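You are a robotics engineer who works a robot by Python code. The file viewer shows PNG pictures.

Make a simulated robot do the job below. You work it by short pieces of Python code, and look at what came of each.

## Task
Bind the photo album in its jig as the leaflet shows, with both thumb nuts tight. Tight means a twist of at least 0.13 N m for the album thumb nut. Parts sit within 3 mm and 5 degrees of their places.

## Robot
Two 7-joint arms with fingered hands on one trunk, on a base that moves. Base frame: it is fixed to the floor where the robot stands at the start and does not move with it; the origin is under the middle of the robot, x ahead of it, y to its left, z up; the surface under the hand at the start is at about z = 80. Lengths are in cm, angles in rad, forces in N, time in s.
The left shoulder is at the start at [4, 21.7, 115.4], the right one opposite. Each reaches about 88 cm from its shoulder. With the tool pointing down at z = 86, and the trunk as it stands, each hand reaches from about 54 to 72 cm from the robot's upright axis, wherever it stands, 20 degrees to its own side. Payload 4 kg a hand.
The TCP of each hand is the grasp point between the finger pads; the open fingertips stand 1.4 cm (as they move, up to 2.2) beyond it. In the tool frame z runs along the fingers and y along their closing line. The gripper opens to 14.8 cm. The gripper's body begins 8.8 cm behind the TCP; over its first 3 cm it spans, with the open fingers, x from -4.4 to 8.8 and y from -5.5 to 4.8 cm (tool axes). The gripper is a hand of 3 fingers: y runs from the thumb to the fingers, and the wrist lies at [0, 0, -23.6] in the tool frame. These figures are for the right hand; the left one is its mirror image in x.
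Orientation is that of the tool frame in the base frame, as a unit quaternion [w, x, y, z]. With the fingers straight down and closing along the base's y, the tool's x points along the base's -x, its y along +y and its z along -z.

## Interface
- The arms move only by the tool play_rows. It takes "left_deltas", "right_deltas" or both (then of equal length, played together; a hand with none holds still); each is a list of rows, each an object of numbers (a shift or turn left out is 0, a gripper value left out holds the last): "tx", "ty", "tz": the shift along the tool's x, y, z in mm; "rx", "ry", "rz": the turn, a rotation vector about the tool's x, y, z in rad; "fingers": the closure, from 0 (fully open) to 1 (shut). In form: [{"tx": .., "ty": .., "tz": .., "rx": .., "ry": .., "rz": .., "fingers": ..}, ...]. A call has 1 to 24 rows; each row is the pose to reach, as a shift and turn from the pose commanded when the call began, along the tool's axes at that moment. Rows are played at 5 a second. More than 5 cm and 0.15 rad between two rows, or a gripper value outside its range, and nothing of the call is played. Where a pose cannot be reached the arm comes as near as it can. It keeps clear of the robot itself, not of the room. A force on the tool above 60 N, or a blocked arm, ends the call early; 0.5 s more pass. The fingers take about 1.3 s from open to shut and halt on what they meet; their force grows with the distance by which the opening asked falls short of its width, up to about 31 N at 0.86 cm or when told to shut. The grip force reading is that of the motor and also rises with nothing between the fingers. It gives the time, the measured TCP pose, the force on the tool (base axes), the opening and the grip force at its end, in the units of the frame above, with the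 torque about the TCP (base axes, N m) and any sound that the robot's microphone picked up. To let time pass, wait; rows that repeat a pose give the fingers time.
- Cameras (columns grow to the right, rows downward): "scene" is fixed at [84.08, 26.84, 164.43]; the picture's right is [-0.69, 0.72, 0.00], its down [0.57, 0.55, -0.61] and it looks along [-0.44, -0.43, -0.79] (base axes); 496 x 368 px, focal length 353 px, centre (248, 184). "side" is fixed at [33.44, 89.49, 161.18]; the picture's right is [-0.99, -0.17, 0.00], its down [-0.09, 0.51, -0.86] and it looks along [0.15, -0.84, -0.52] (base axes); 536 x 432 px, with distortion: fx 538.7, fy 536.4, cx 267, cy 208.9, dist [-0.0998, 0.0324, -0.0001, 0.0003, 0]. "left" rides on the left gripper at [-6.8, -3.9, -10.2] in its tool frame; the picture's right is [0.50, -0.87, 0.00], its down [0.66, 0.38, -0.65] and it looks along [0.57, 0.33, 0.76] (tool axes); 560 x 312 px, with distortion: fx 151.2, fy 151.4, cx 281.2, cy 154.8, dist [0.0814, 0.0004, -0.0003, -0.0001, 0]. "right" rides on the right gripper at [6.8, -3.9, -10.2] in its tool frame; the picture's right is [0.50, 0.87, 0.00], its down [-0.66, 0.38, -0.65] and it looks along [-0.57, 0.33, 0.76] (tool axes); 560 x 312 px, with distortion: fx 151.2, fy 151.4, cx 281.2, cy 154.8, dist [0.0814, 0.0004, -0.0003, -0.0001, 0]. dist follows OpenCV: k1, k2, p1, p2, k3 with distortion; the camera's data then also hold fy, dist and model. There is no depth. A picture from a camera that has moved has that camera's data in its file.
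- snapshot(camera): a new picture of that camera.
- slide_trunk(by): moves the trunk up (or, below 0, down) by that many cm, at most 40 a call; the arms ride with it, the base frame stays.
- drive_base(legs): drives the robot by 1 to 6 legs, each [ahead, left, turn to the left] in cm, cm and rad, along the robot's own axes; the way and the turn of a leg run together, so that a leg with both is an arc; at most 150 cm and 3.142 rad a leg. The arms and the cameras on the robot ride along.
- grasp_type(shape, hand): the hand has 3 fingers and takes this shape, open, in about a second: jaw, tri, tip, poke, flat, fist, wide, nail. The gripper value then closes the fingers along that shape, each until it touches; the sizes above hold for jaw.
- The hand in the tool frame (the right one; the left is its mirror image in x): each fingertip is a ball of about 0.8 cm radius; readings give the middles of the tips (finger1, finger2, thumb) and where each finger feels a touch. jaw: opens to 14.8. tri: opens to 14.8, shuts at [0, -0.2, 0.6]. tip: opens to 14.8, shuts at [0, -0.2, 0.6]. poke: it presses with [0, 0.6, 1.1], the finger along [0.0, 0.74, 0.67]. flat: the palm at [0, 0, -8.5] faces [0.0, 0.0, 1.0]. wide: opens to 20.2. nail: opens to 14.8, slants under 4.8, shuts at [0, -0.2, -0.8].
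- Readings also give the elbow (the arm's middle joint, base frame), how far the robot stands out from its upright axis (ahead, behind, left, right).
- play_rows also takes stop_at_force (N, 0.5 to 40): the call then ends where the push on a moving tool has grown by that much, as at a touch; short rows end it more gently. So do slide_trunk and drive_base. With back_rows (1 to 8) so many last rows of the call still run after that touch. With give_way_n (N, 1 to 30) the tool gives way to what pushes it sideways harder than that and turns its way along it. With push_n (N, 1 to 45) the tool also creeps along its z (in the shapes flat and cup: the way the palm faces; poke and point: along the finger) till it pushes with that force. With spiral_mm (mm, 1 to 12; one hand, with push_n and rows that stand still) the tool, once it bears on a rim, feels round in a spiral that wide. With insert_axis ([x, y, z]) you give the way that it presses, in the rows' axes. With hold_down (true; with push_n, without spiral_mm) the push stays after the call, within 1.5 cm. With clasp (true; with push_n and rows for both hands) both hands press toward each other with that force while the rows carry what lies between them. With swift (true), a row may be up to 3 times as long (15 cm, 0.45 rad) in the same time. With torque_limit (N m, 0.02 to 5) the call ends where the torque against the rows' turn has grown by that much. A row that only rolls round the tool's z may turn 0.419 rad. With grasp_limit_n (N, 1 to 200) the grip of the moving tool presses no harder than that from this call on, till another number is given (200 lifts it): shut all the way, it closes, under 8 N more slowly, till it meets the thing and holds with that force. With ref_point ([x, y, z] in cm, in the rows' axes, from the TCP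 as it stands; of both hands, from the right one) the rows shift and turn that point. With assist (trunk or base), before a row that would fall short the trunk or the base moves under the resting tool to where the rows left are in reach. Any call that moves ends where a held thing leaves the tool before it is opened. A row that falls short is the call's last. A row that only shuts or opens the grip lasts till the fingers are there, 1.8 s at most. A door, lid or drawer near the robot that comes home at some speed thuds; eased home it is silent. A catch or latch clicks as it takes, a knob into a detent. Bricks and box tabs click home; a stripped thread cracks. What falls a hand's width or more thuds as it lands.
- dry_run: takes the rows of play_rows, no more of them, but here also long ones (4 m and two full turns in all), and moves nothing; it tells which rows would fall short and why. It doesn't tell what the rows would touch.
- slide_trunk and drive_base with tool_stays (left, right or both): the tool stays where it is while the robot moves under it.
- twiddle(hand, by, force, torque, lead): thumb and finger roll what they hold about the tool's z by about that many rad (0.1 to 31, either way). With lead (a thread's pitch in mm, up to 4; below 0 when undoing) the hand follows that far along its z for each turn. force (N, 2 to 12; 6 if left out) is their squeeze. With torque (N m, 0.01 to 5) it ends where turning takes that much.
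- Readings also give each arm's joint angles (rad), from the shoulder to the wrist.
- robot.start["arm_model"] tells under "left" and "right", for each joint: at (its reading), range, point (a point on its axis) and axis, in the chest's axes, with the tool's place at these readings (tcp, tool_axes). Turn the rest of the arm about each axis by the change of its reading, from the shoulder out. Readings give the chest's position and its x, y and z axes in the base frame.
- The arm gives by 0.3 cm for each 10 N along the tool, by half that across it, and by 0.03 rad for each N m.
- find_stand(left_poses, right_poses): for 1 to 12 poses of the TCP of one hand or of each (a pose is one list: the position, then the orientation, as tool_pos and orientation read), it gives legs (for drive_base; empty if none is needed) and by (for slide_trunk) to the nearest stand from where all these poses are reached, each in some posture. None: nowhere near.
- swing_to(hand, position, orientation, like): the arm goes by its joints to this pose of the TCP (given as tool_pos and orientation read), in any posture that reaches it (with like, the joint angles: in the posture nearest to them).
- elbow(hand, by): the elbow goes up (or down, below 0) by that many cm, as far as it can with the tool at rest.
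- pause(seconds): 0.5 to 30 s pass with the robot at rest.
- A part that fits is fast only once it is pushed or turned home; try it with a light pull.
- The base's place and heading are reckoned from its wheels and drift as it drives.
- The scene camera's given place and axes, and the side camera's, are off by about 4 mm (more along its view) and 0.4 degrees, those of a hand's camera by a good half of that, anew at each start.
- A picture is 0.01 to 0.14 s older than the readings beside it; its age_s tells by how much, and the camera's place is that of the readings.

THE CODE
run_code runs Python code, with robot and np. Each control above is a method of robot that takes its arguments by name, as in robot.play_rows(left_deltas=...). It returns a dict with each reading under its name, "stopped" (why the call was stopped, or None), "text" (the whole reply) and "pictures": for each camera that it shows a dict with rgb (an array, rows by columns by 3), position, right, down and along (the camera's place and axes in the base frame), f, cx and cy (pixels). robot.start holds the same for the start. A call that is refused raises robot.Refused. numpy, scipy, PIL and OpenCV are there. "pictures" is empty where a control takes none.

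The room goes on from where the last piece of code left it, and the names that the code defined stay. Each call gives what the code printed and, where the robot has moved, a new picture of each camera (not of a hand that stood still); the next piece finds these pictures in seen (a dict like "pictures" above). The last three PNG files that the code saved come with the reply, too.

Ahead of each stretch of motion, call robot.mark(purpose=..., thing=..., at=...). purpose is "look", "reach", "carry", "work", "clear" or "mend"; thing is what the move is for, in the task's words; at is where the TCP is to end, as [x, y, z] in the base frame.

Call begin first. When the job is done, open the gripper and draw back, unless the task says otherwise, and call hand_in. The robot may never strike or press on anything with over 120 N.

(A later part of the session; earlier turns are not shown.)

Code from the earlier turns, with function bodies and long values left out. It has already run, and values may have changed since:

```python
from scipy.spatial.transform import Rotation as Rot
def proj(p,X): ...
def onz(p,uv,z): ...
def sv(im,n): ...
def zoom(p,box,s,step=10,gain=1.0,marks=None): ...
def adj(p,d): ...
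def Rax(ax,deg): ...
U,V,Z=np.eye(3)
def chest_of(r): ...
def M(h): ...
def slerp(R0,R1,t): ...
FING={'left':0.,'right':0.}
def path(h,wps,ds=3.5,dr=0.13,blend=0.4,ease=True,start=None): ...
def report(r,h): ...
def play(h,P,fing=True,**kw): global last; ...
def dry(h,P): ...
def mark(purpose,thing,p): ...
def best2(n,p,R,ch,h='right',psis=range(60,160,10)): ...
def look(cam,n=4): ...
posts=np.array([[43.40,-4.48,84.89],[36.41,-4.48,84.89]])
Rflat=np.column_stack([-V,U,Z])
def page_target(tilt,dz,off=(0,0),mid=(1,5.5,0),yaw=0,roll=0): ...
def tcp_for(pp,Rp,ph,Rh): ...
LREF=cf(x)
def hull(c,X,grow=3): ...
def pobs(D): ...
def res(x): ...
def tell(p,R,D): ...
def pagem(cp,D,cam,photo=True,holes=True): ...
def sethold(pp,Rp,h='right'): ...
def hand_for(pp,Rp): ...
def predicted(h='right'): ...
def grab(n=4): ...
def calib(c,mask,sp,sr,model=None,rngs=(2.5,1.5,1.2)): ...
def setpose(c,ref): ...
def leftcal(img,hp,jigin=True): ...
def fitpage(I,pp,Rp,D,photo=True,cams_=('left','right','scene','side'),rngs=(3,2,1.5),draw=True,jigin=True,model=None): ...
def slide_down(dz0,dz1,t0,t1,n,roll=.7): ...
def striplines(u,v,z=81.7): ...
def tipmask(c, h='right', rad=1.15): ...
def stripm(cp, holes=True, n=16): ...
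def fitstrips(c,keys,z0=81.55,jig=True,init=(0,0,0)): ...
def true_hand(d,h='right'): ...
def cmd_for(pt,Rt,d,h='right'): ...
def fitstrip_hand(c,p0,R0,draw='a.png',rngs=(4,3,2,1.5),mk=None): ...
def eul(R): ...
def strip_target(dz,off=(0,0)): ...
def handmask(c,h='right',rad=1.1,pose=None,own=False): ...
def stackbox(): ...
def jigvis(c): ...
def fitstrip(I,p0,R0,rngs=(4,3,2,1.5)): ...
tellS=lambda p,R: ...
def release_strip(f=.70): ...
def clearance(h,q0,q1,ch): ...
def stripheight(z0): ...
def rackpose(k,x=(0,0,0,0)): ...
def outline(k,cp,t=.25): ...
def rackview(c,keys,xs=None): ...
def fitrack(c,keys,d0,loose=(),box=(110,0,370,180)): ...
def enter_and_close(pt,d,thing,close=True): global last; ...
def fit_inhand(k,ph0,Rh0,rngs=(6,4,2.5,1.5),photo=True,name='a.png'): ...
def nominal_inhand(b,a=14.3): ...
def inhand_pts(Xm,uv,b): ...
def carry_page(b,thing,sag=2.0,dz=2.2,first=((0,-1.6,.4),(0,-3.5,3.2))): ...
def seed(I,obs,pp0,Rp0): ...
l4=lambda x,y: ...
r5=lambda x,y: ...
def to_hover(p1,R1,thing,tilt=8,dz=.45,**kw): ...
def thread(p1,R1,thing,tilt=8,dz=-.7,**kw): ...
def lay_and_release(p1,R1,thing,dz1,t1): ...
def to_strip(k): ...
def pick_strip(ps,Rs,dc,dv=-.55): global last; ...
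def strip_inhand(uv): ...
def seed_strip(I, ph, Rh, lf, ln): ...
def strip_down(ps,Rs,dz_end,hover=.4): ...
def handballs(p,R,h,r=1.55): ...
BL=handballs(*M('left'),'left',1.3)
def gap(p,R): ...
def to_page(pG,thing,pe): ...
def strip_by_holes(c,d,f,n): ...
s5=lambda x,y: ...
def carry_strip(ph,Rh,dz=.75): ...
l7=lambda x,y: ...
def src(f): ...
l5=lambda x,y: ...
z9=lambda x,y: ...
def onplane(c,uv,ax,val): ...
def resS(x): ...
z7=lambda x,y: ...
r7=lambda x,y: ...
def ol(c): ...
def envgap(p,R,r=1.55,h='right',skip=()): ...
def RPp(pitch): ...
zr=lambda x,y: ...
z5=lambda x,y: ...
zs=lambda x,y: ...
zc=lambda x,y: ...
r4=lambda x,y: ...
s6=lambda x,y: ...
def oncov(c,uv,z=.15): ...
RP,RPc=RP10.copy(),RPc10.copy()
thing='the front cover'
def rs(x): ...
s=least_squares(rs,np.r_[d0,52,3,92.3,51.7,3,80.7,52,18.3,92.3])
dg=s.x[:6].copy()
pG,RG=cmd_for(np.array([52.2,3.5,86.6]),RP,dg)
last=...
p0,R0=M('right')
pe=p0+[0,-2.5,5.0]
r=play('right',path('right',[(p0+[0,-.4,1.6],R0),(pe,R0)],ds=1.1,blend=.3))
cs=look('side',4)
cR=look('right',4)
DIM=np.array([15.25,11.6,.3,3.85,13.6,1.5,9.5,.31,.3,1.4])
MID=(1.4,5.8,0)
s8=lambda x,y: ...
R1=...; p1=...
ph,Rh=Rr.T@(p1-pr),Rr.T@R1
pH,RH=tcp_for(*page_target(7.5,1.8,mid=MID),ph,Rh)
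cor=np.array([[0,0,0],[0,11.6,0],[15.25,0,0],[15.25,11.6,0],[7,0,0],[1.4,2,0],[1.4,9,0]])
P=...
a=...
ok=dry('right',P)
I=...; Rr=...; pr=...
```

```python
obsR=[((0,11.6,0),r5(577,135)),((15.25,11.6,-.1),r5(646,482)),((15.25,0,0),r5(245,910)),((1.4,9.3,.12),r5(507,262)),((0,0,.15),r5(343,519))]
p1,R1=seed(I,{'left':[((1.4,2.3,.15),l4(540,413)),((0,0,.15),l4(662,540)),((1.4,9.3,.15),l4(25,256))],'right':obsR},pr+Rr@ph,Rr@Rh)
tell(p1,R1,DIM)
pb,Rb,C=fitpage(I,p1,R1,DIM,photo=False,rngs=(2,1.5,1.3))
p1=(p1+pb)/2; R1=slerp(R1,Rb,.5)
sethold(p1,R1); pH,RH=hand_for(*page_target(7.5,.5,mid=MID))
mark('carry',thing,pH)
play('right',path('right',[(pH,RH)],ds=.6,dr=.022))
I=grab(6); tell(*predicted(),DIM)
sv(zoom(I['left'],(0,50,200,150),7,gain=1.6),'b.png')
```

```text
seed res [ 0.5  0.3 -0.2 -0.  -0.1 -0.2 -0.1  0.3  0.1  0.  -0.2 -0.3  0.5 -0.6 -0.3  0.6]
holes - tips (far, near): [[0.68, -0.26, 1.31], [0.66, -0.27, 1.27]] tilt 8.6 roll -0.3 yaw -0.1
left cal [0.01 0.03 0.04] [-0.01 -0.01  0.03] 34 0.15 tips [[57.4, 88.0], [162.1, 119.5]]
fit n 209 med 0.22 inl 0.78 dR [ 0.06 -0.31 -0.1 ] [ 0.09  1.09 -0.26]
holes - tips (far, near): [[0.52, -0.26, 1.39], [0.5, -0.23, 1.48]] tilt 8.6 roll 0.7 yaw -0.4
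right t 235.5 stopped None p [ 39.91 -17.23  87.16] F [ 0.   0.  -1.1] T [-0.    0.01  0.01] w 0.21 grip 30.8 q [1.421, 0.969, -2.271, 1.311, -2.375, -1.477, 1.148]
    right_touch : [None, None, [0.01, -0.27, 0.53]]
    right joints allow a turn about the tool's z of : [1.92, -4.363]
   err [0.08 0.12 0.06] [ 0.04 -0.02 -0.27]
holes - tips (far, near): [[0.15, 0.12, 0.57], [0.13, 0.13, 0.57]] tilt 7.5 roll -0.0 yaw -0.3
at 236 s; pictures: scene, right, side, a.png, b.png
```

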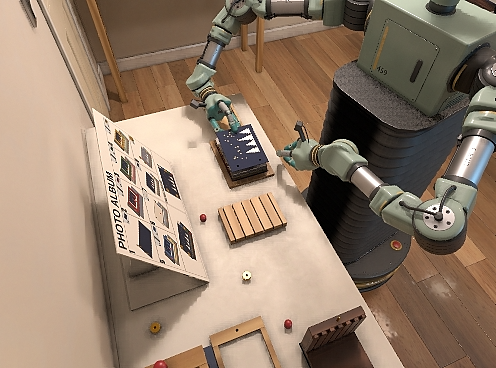

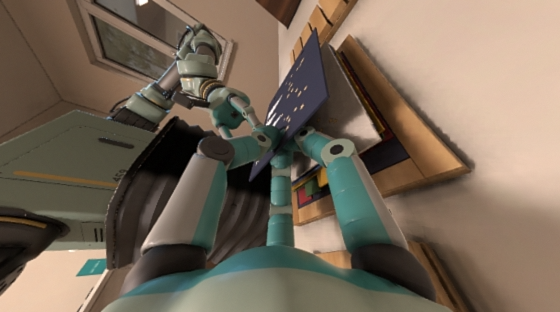

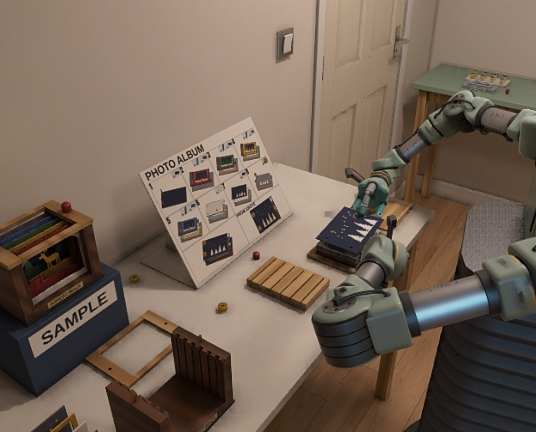

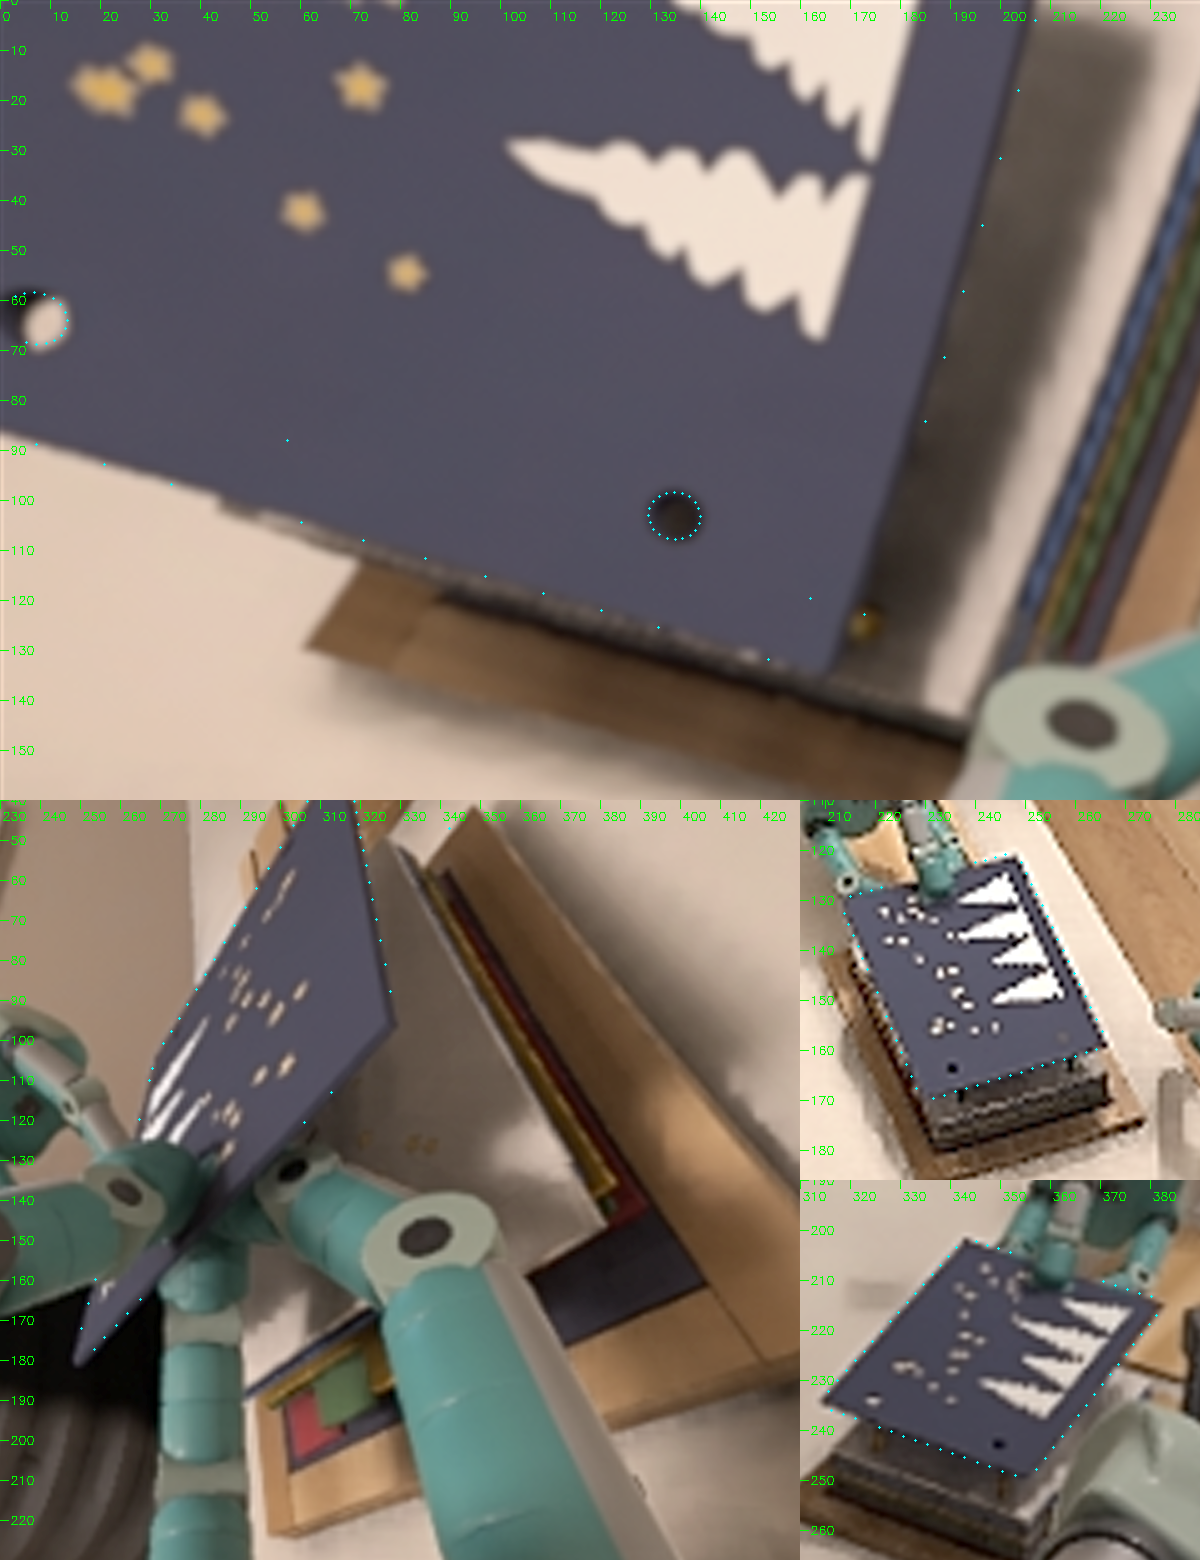

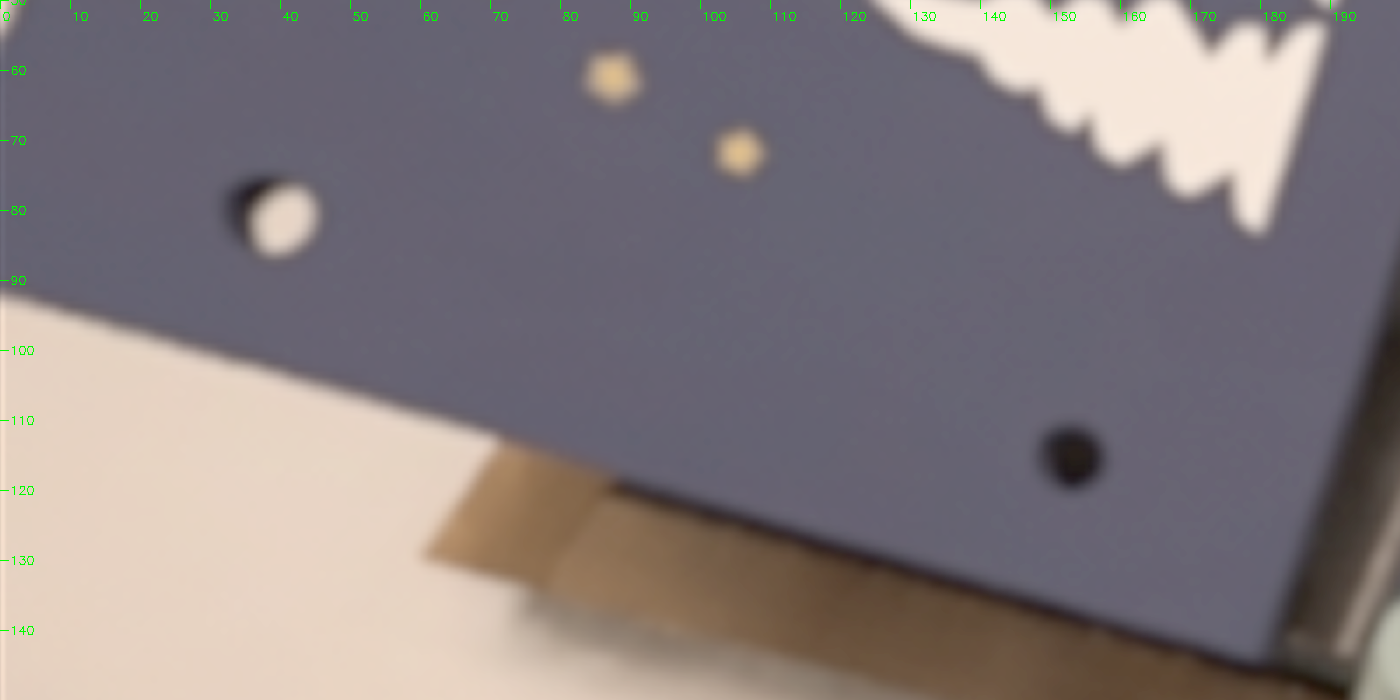

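```python
pa,Ra=seed(I,{'left':[((1.4,2.3,.15),l7(1072,457)),((0,0,.15),l7(1263,660)),((1.4,9.3,.15),l7(270,215))],'right':obsR},*predicted()); tell(pa,Ra,DIM)
p1,R1,C=fitpage(I,pa,Ra,DIM,photo=False,rngs=(1.5,1.3))
```

```text
seed res [ 0.5  0.3 -0.2 -0.1 -0.1 -0.2 -0.1  0.3  0.1  0.1 -0.1 -0.2  0.5 -0.6 -0.2  0.6]
holes - tips (far, near): [[0.15, -0.01, 0.5], [0.13, -0.02, 0.42]] tilt 7.5 roll -0.6 yaw -0.1
left cal [0.01 0.   0.02] [-0.   -0.02  0.03] 33 0.12 tips [[56.9, 88.1], [161.8, 119.7]]
fit n 214 med 0.17 inl 0.81 dR [ 0.06 -0.37 -0.12] [0.21 0.66 0.04]
holes - tips (far, near): [[0.0, -0.02, 0.6], [-0.02, 0.01, 0.64]] tilt 7.2 roll 0.3 yaw -0.3
at 236 s; pictures: a.png
```

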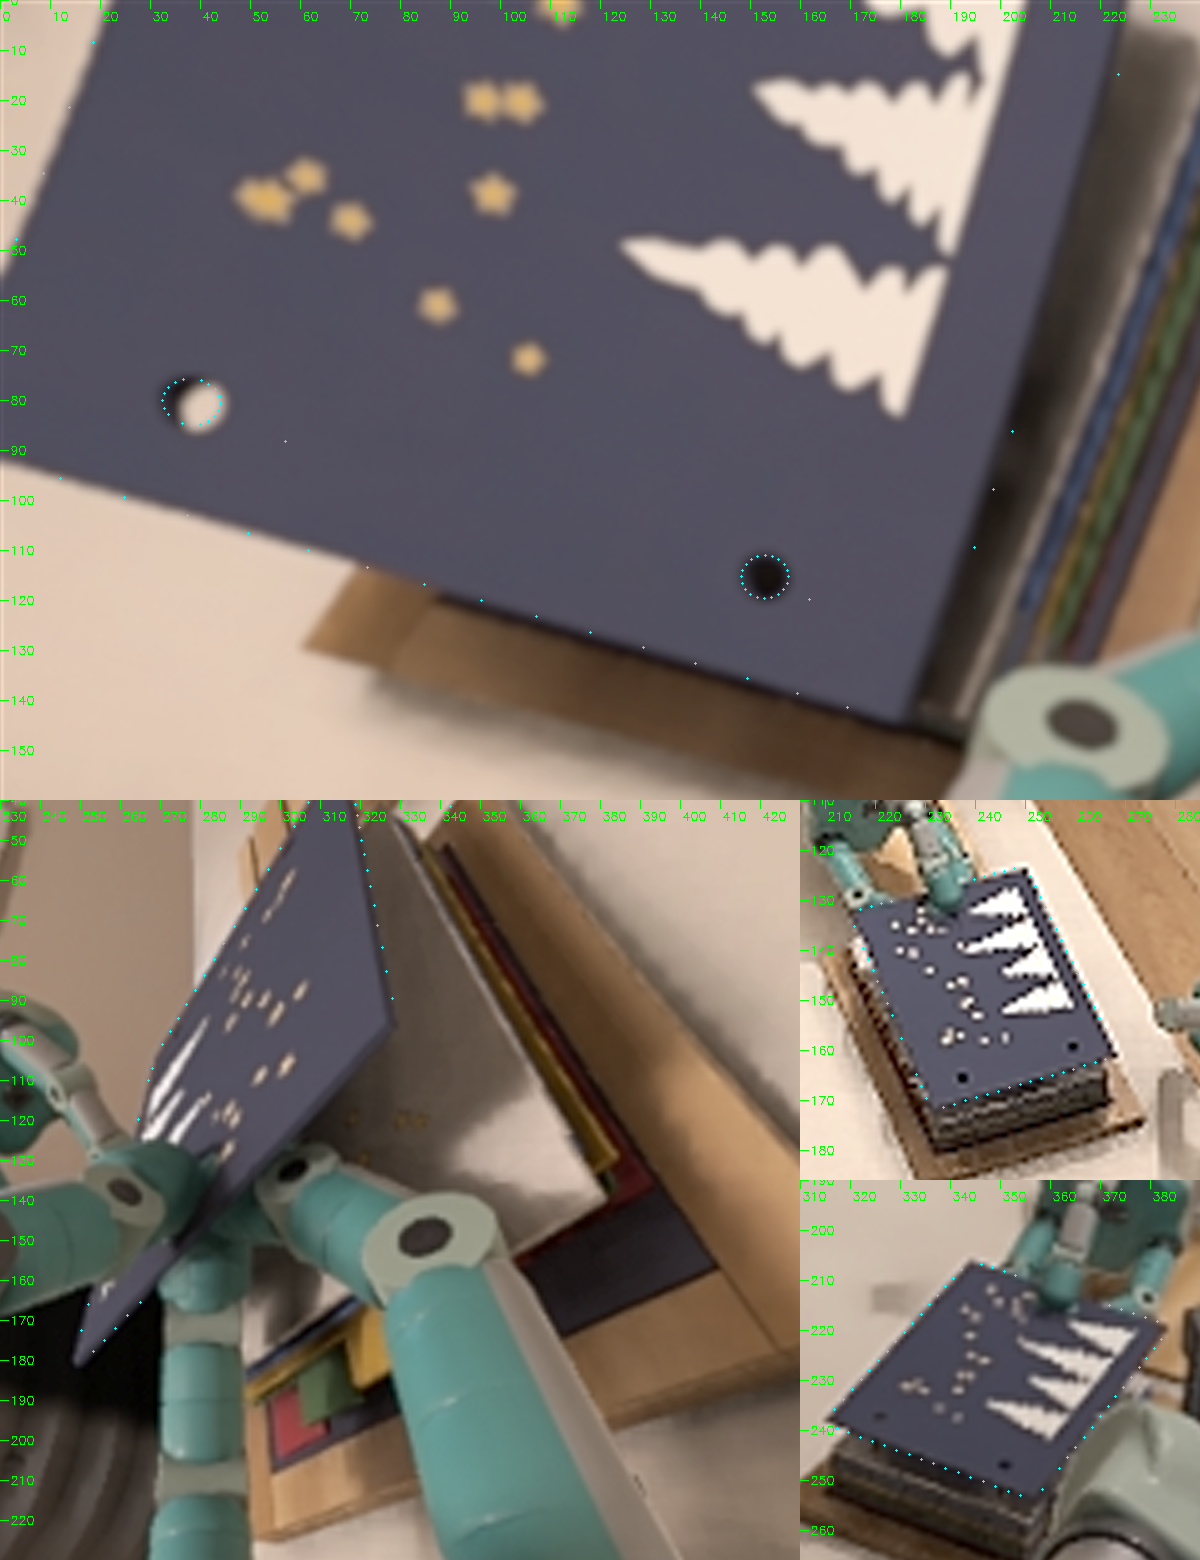

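```python
pm=.55*pa+.45*p1; Rm=slerp(Ra,R1,.5); tell(pm,Rm,DIM)
p1,R1,C=thread(pm+[.01,.01,0],Rm,thing,tilt=7,dz=-.6,photo=False)
```

```text
holes - tips (far, near): [[0.09, -0.02, 0.53], [0.06, -0.01, 0.51]] tilt 7.3 roll -0.2 yaw -0.2
right t 237.0 stopped None p [ 39.76 -17.18  86.14] F [ 1.4 -1.3 -0.7] T [0.09 0.02 0.01] w 0.21 grip 30.8 q [1.393, 0.949, -2.267, 1.279, -2.367, -1.496, 1.15]
    right_touch : [None, None, [0.02, -0.32, 0.47]]
    right joints allow a turn about the tool's z of : [1.92, -4.363]
   err [-0.11  0.02 -0.04] [0.47 0.16 0.25]
holes - tips (far, near): [[-0.16, 0.06, -0.55], [-0.18, 0.01, -0.53]] tilt 7.5 roll 0.2 yaw 0.2
left cal [0.01 0.01 0.03] [-0.01 -0.02  0.01] 33 0.08 tips [[57.1, 88.2], [161.9, 119.8]]
fit n 174 med 0.35 inl 0.69 dR [ 0.13 -0.39  0.1 ] [ 0.06 -0.38 -0.12]
holes - tips (far, near): [[-0.18, 0.11, -0.31], [-0.2, 0.1, -0.41]] tilt 6.9 roll -0.8 yaw -0.0
at 237 s; pictures: scene, right, side, a.png
```

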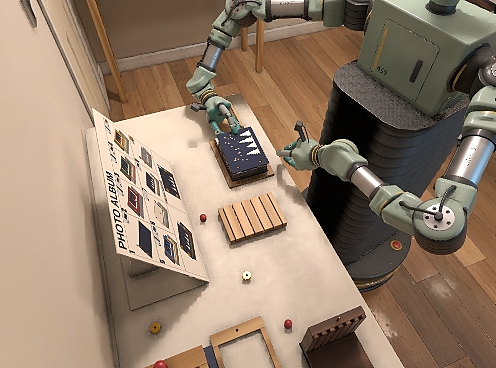

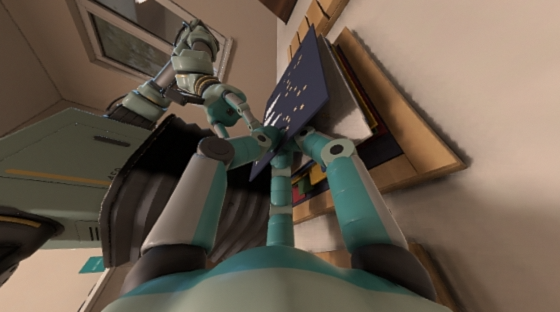

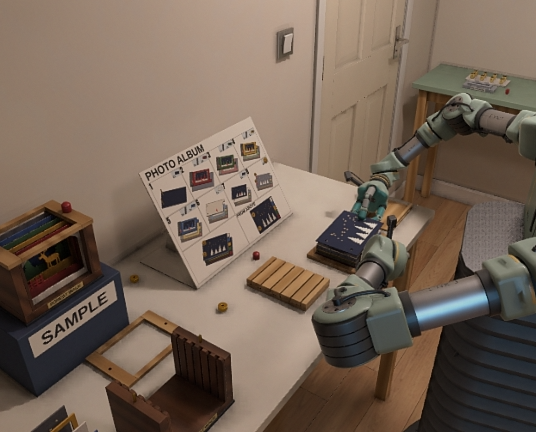

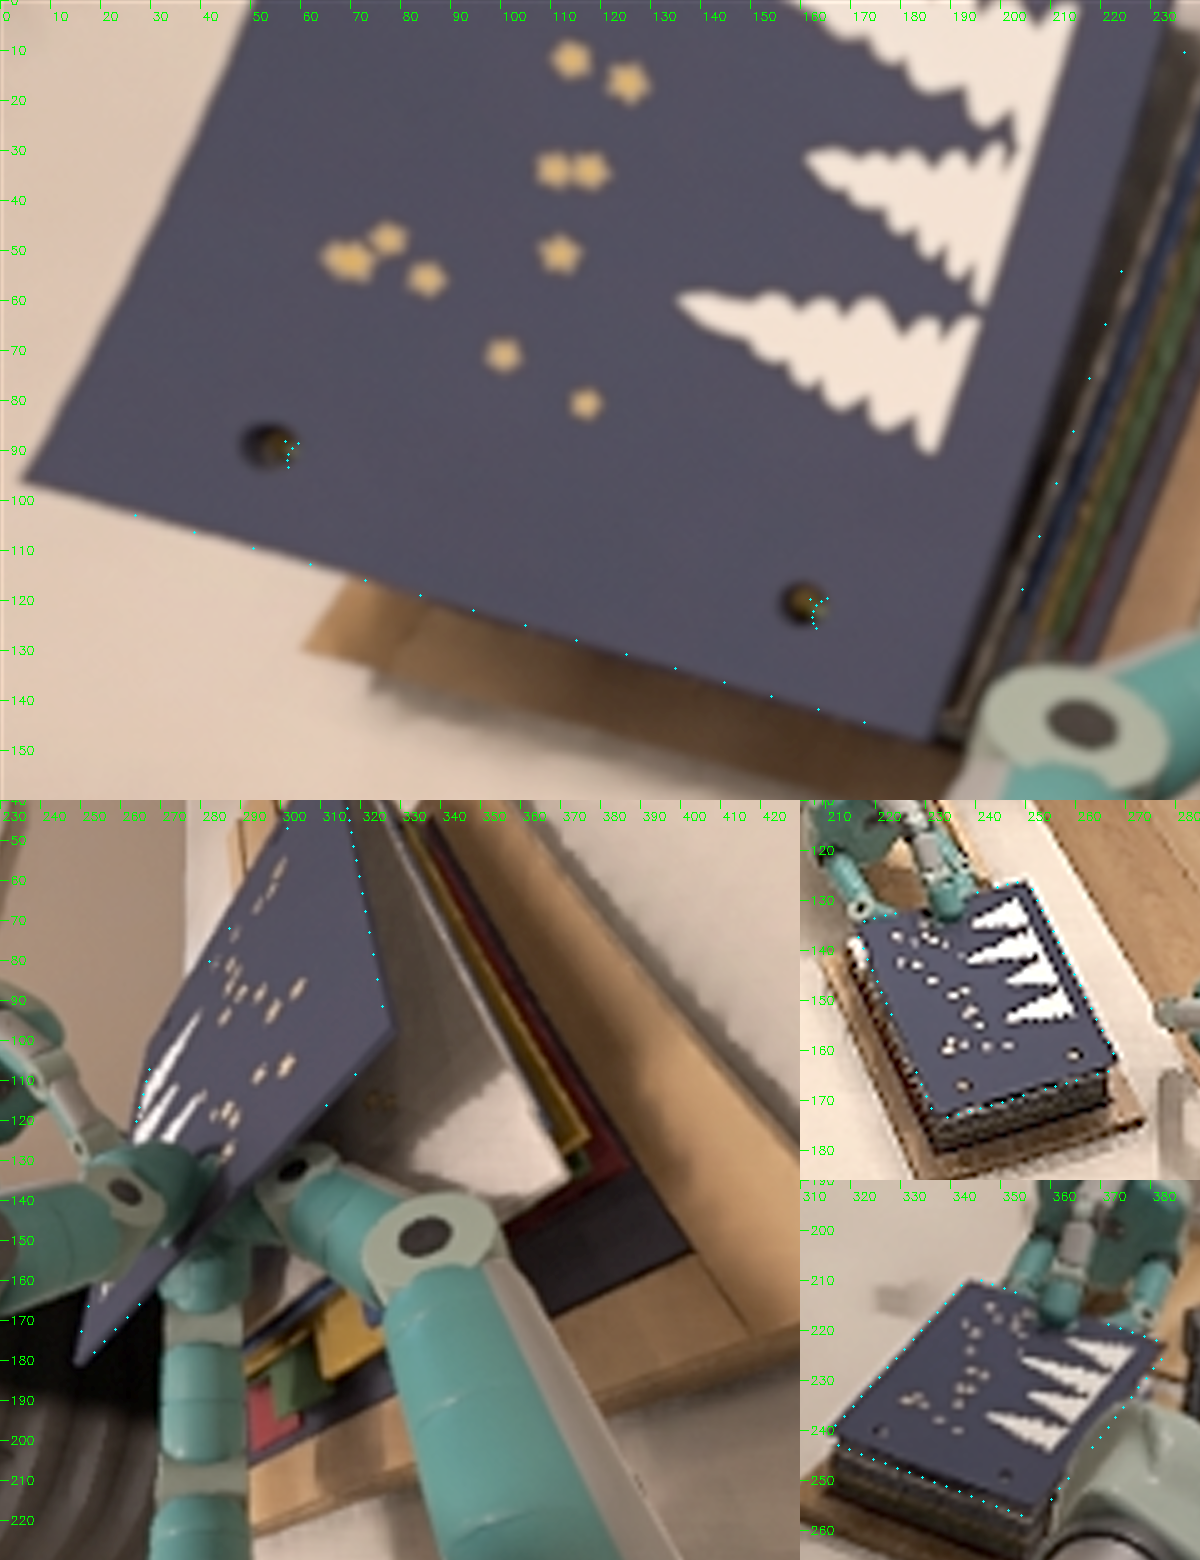

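```python
I=grab(8)
sv(zoom(I['left'],(40,75,180,135),10,gain=2.2),'a.png'); sv(zoom(I['right'],(230,10,340,200),6,gain=1.6),'b.png')
cL=leftcal(I['left'],hull(setpose(I['left'],LREF),np.array([[a,b,z] for a in(33.9,45.9) for b in(-2.9,-19.9) for z in(81,85.3)]),5))
for dz_ in (.1,.2,.3): print(dz_,proj(cL,posts+[0,0,dz_]).round(1).tolist())
for dz_ in (.1,.2,.3): print(dz_,(np.array([onz(cL,(53.7,89.1),posts[0,2]+dz_),onz(cL,(160.8,120.5),posts[0,2]+dz_)])-posts).round(2).tolist())
print(last['text'].split('right_tool_pos')[1][:200])
```

```text
left cal [0.02 0.   0.02] [-0.   -0.02  0.  ] 32 0.08 tips [[56.9, 88.2], [161.9, 119.8]]
0.1 [[54.6, 87.2], [160.8, 119.2]]
0.2 [[52.2, 86.2], [159.7, 118.6]]
0.3 [[49.8, 85.2], [158.6, 118.0]]
0.1 [[-0.02, 0.14, 0.1], [-0.04, 0.09, 0.1]]
0.2 [[-0.17, 0.16, 0.2], [-0.13, 0.11, 0.2]]
0.3 [[-0.32, 0.18, 0.3], [-0.21, 0.13, 0.3]]
: [28.91, -32.26, 86.14]
right_orientation: [-0.658, 0.742, -0.092, 0.09]
right_ft_force: [0.7, -1.8, -0.7]
right_torque: [0.09, -0.02, 0.01]
right_width: 0.21
right_finger_force: 30.8
right_shape: ja
at 237 s; pictures: a.png, b.png
```

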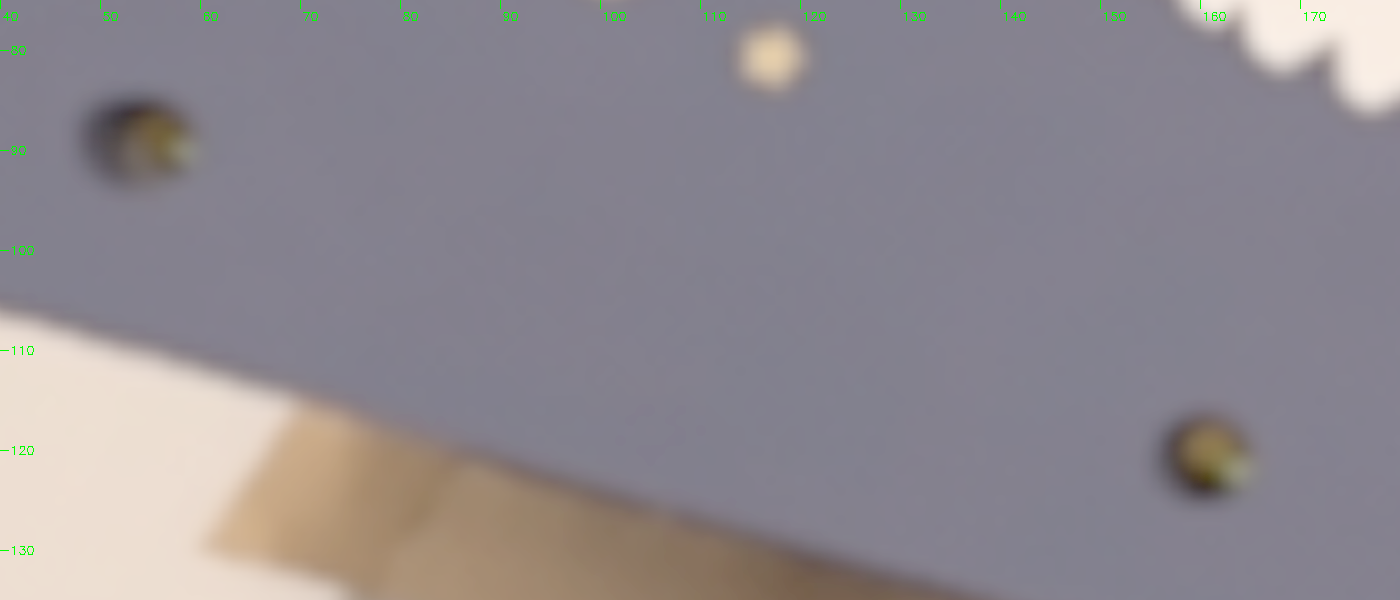

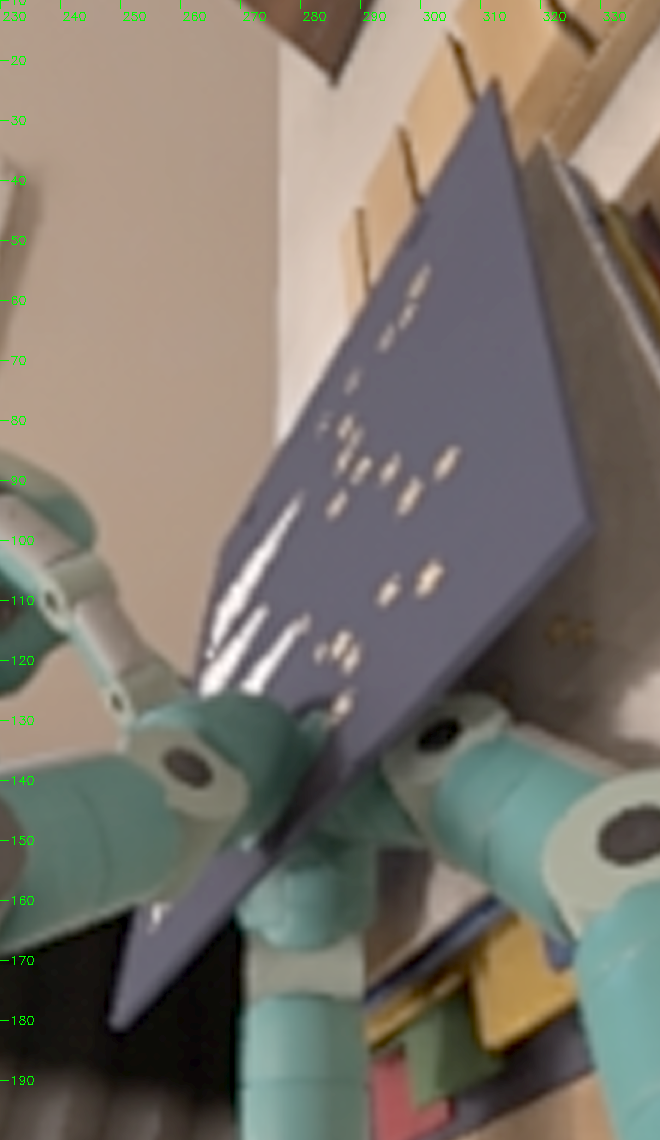

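```python
p0,R0=M('right'); pe=p0+[.05,-.13,-.08]
mark('carry',thing,pe)
r=play('right',[(p0+[.03,-.08,0],R0,1.),(pe,R0,1.),(pe,R0,1.)],stop_at_force=4)
sv(zoom(look('left',5),(0,60,210,155),6,gain=2.0),'a.png')
```

```text
right t 237.9 stopped None p [ 39.97 -17.15  86.05] F [-0.7 -0.6  2. ] T [ 0.02 -0.04  0.02] w 0.21 grip 31.6 q [1.389, 0.944, -2.265, 1.269, -2.363, -1.504, 1.154]
    right_touch : [[3.1, 2.54, -2.62], None, [0.07, -0.26, 0.52]]
    right joints allow a turn about the tool's z of : [1.92, -4.363]
   err [ 0.15  0.17 -0.01] [ 0.13 -0.12  0.18]
at 238 s; pictures: scene, side, a.png
```

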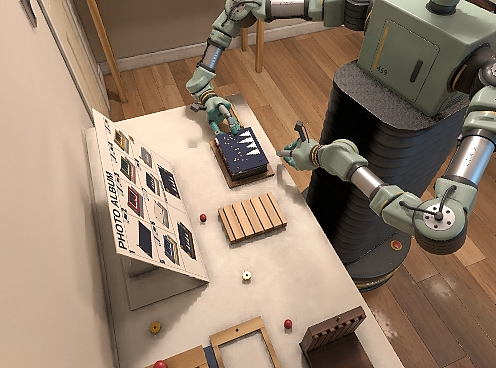

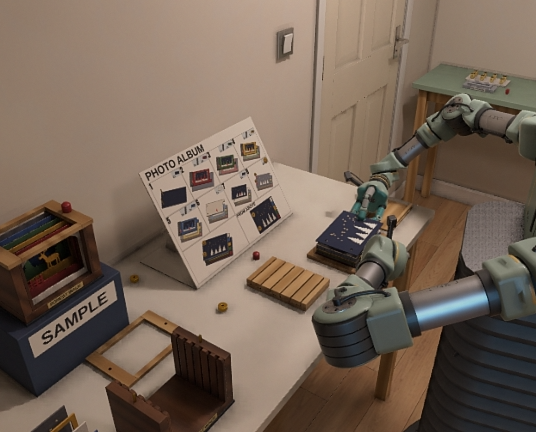

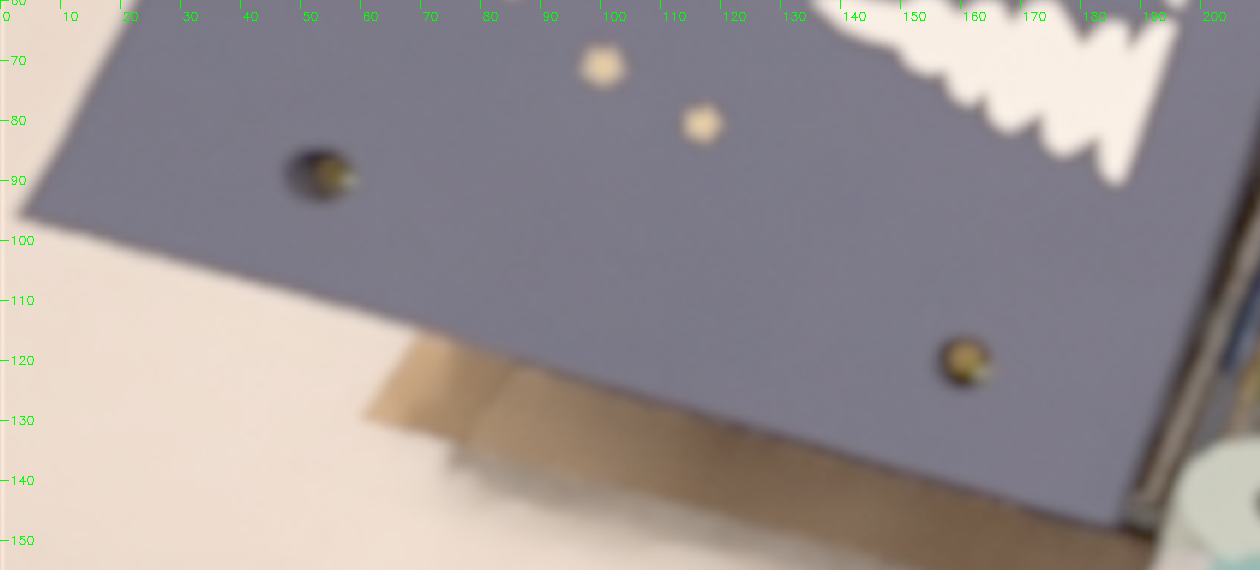

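```python
I=grab(6)
z6=lambda x,y:(230+x/6,10+y/6)
obsR=[((0,11.6,0),z6(493,78)),((15.25,11.6,-.1),z6(597,522)),((15.25,0,0),z6(116,1030)),((1.4,9.3,.12),z6(413,232)),((0,0,.15),z6(219,553))]
pa,Ra=seed(I,{'left':[((1.4,2.3,.15),(160.7,120.3)),((0,0,.15),(186.3,147.7)),((1.4,9.3,.15),(53.3,89.1)),((0,11.6,.15),(2.8,95.6))],'right':obsR},p1,R1); tell(pa,Ra,DIM)
pb,Rb,C=fitpage(I,pa,Ra,DIM,photo=False,rngs=(1.5,1.3))
```

```text
seed res [ 0.4  0.3 -0.5 -0.2  0.3 -0.4 -0.3  0.3  0.1  0.1 -0.  -0.  -0.  -0.1  0.3 -0.1 -0.5  0.2]
holes - tips (far, near): [[0.05, 0.12, -0.08], [0.03, 0.08, -0.16]] tilt 5.6 roll -0.6 yaw 0.2
left cal [0.   0.03 0.04] [ 0.   -0.02  0.03] 33 0.11 tips [[57.3, 87.9], [162.0, 119.4]]
fit n 214 med 0.23 inl 0.78 dR [ 0.06 -0.37 -0.17] [0.32 1.22 0.06]
holes - tips (far, near): [[-0.13, 0.18, 0.06], [-0.16, 0.12, 0.15]] tilt 4.8 roll 0.8 yaw 0.4
at 238 s; pictures: a.png
```

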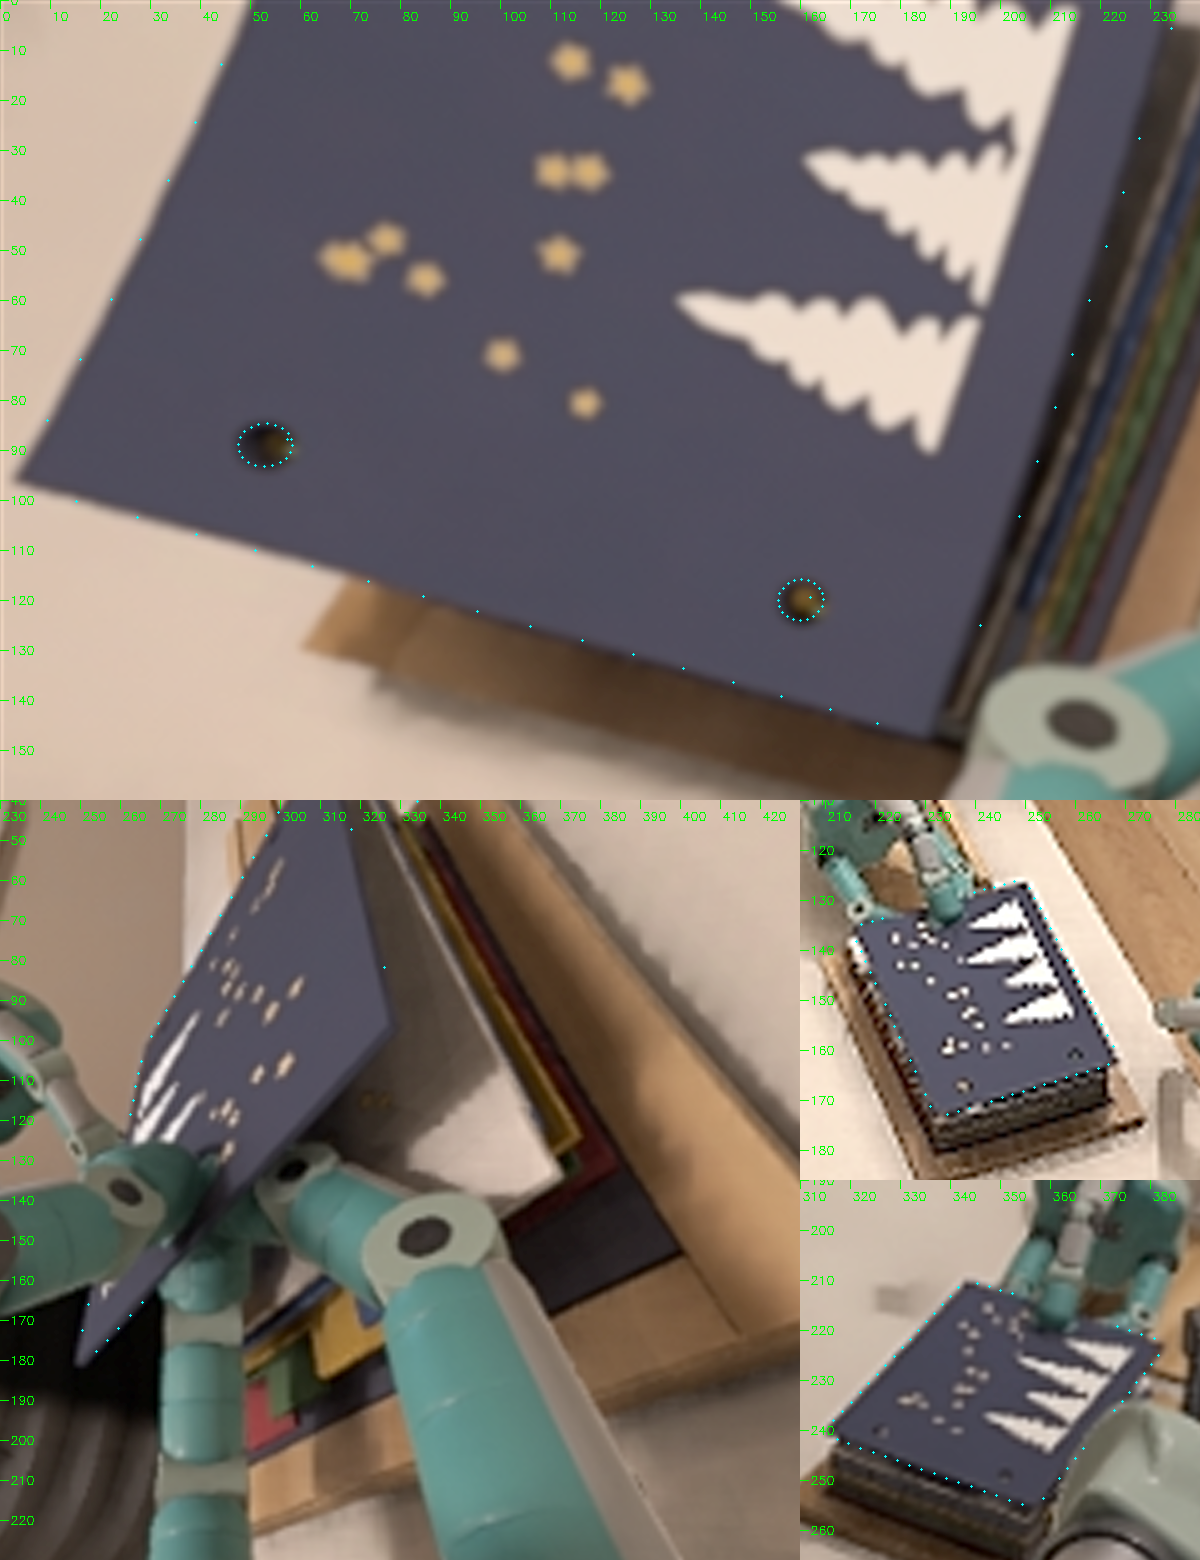

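```python
pm=(pa+pb)/2; Rm=slerp(Ra,Rb,.5); tell(pm,Rm,DIM); sethold(pm,Rm)
P=[(*hand_for(*page_target(t_,dz_,off=(0,o_),mid=MID)),1.) for t_,dz_,o_ in[(6.3,.03,.04),(7.4,.05,-.02),(8.5,0,-.04),(9,-.15,-.04),(9,-.35,-.03),(9,-.5,-.02)]]
print([a[0].round(2) for a in P])
mark('carry',thing,P[-1][0])
r=play('right',P,stop_at_force=4)
sv(zoom(look('left',5),(0,60,210,155),6,gain=2.0),'a.png')
```

```text
holes - tips (far, near): [[-0.04, 0.15, -0.01], [-0.06, 0.1, -0.0]] tilt 5.2 roll 0.1 yaw 0.3
[array([ 39.95, -17.2 ,  86.34]), array([ 39.95, -17.23,  86.61]), array([ 39.95, -17.22,  86.8 ]), array([ 39.95, -17.2 ,  86.76]), array([ 39.95, -17.19,  86.56]), array([ 39.95, -17.18,  86.41])]
right t 239.4 stopped None p [ 39.87 -17.3   86.6 ] F [-0.4  0.1  0.4] T [ 0.06 -0.01 -0.01] w 0.21 grip 31.3 q [1.466, 0.969, -2.309, 1.335, -2.44, -1.403, 1.157]
    right_touch : [None, None, [0.03, -0.33, 0.45]]
    right joints allow a turn about the tool's z of : [1.92, -4.363]
   err [-0.08 -0.12  0.19] [-0.16  0.06 -0.24]
at 239 s; pictures: scene, right, side, a.png
```

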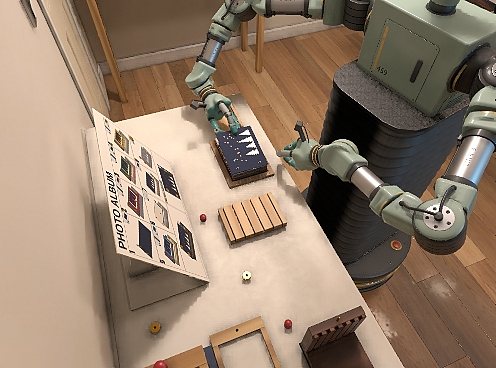

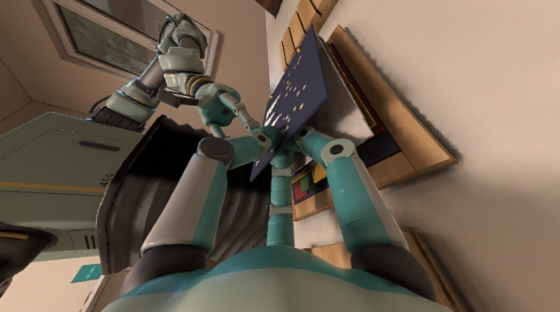

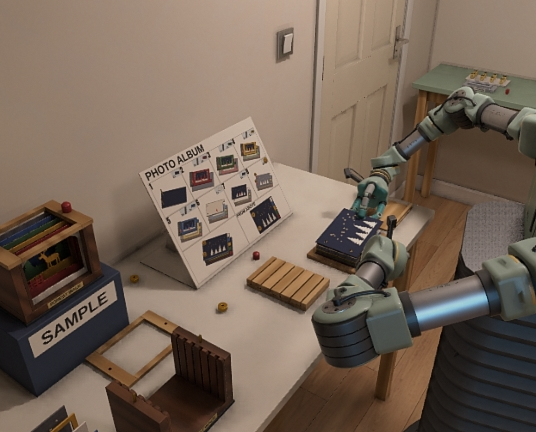

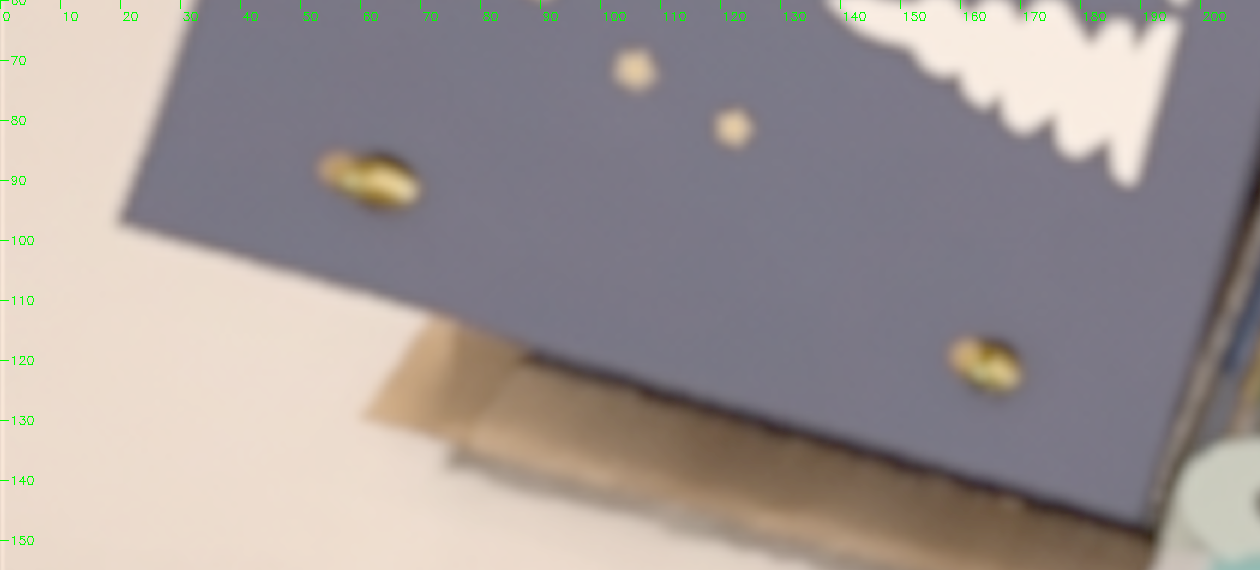

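```python
p1,R1=predicted(); tell(p1,R1,DIM)
H=np.array([p1+R1@[1.4,5.8+s_*3.5,0] for s_ in(1,-1)])-posts
p1=p1-[H[:,0].mean(),H[:,1].mean(),0]+[0,0,-.45-H[:,2].mean()]; R1=Rax(Z,-Rot.from_matrix(R1@Rflat.T).as_euler('xyz',degrees=True)[2])@R1
pp_,RR_=page_target(9,-.45,mid=MID,roll=.0); p1,R1=pp_,RR_
sethold(p1,R1)
P=[(*hand_for(*page_target(t_,dz_,mid=MID)),1.) for t_,dz_ in[(9.3,-.67),(9.6,-.88)]]
mark('carry',thing,P[-1][0])
r=play('right',P,stop_at_force=5)
if not r['stopped']:
    p0,R0=M('right'); z=R0[:,2]; pe=p0-5.5*z+[0,0,4.5]
    mark('clear',thing,pe)
    P=[(p0,R0,.9),(p0-.1*z,R0,.86),(p0-.6*z,R0,.83),(p0-1.3*z,R0,.8),(p0-2.4*z,R0,.78),(p0-3.7*z+[0,0,.3],R0,.76),(p0-4.8*z+[0,0,1.6],R0,.74),(p0-5.4*z+[0,0,3.4],R0,.72),(pe,R0,.716)]
    r=play('right',P)
sv(zoom(look('left',5),(0,0,290,180),4,gain=1.6),'a.png')
sv(np.hstack([zoom(look('scene',5),(205,120,290,200),8),zoom(look('side',5),(305,205,390,285),8)]),'b.png')
```

```text
holes - tips (far, near): [[-0.02, -0.15, -0.35], [-0.04, -0.14, -0.34]] tilt 9.2 roll 0.1 yaw -0.2
right t 240.3 stopped None p [ 40.03 -17.28  86.23] F [-0.5 -0.2 -0.1] T [0.04 0.03 0.04] w 0.21 grip 31.4 q [1.468, 0.967, -2.314, 1.339, -2.45, -1.388, 1.15]
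    right_touch : [None, None, [-0.06, -0.31, 0.45]]
    right joints allow a turn about the tool's z of : [1.92, -4.363]
   err [ 0.16 -0.01 -0.07] [-0.17 -0.22  0.17]
right t 243.2 stopped None p [ 40.66 -22.77  91.75] F [-0.4 -0.1  0.4] T [-0.01  0.03 -0.01] w 4.17 grip 0.0 q [1.607, 1.08, -2.334, 1.319, -2.487, -1.541, 1.344]
    right joints allow a turn about the tool's z of : [1.745, -4.538]
   err [-0.29 -0.18 -0.07] [-0.25 -0.02 -0.26]
at 243 s; pictures: scene, right, side, a.png, b.png
```

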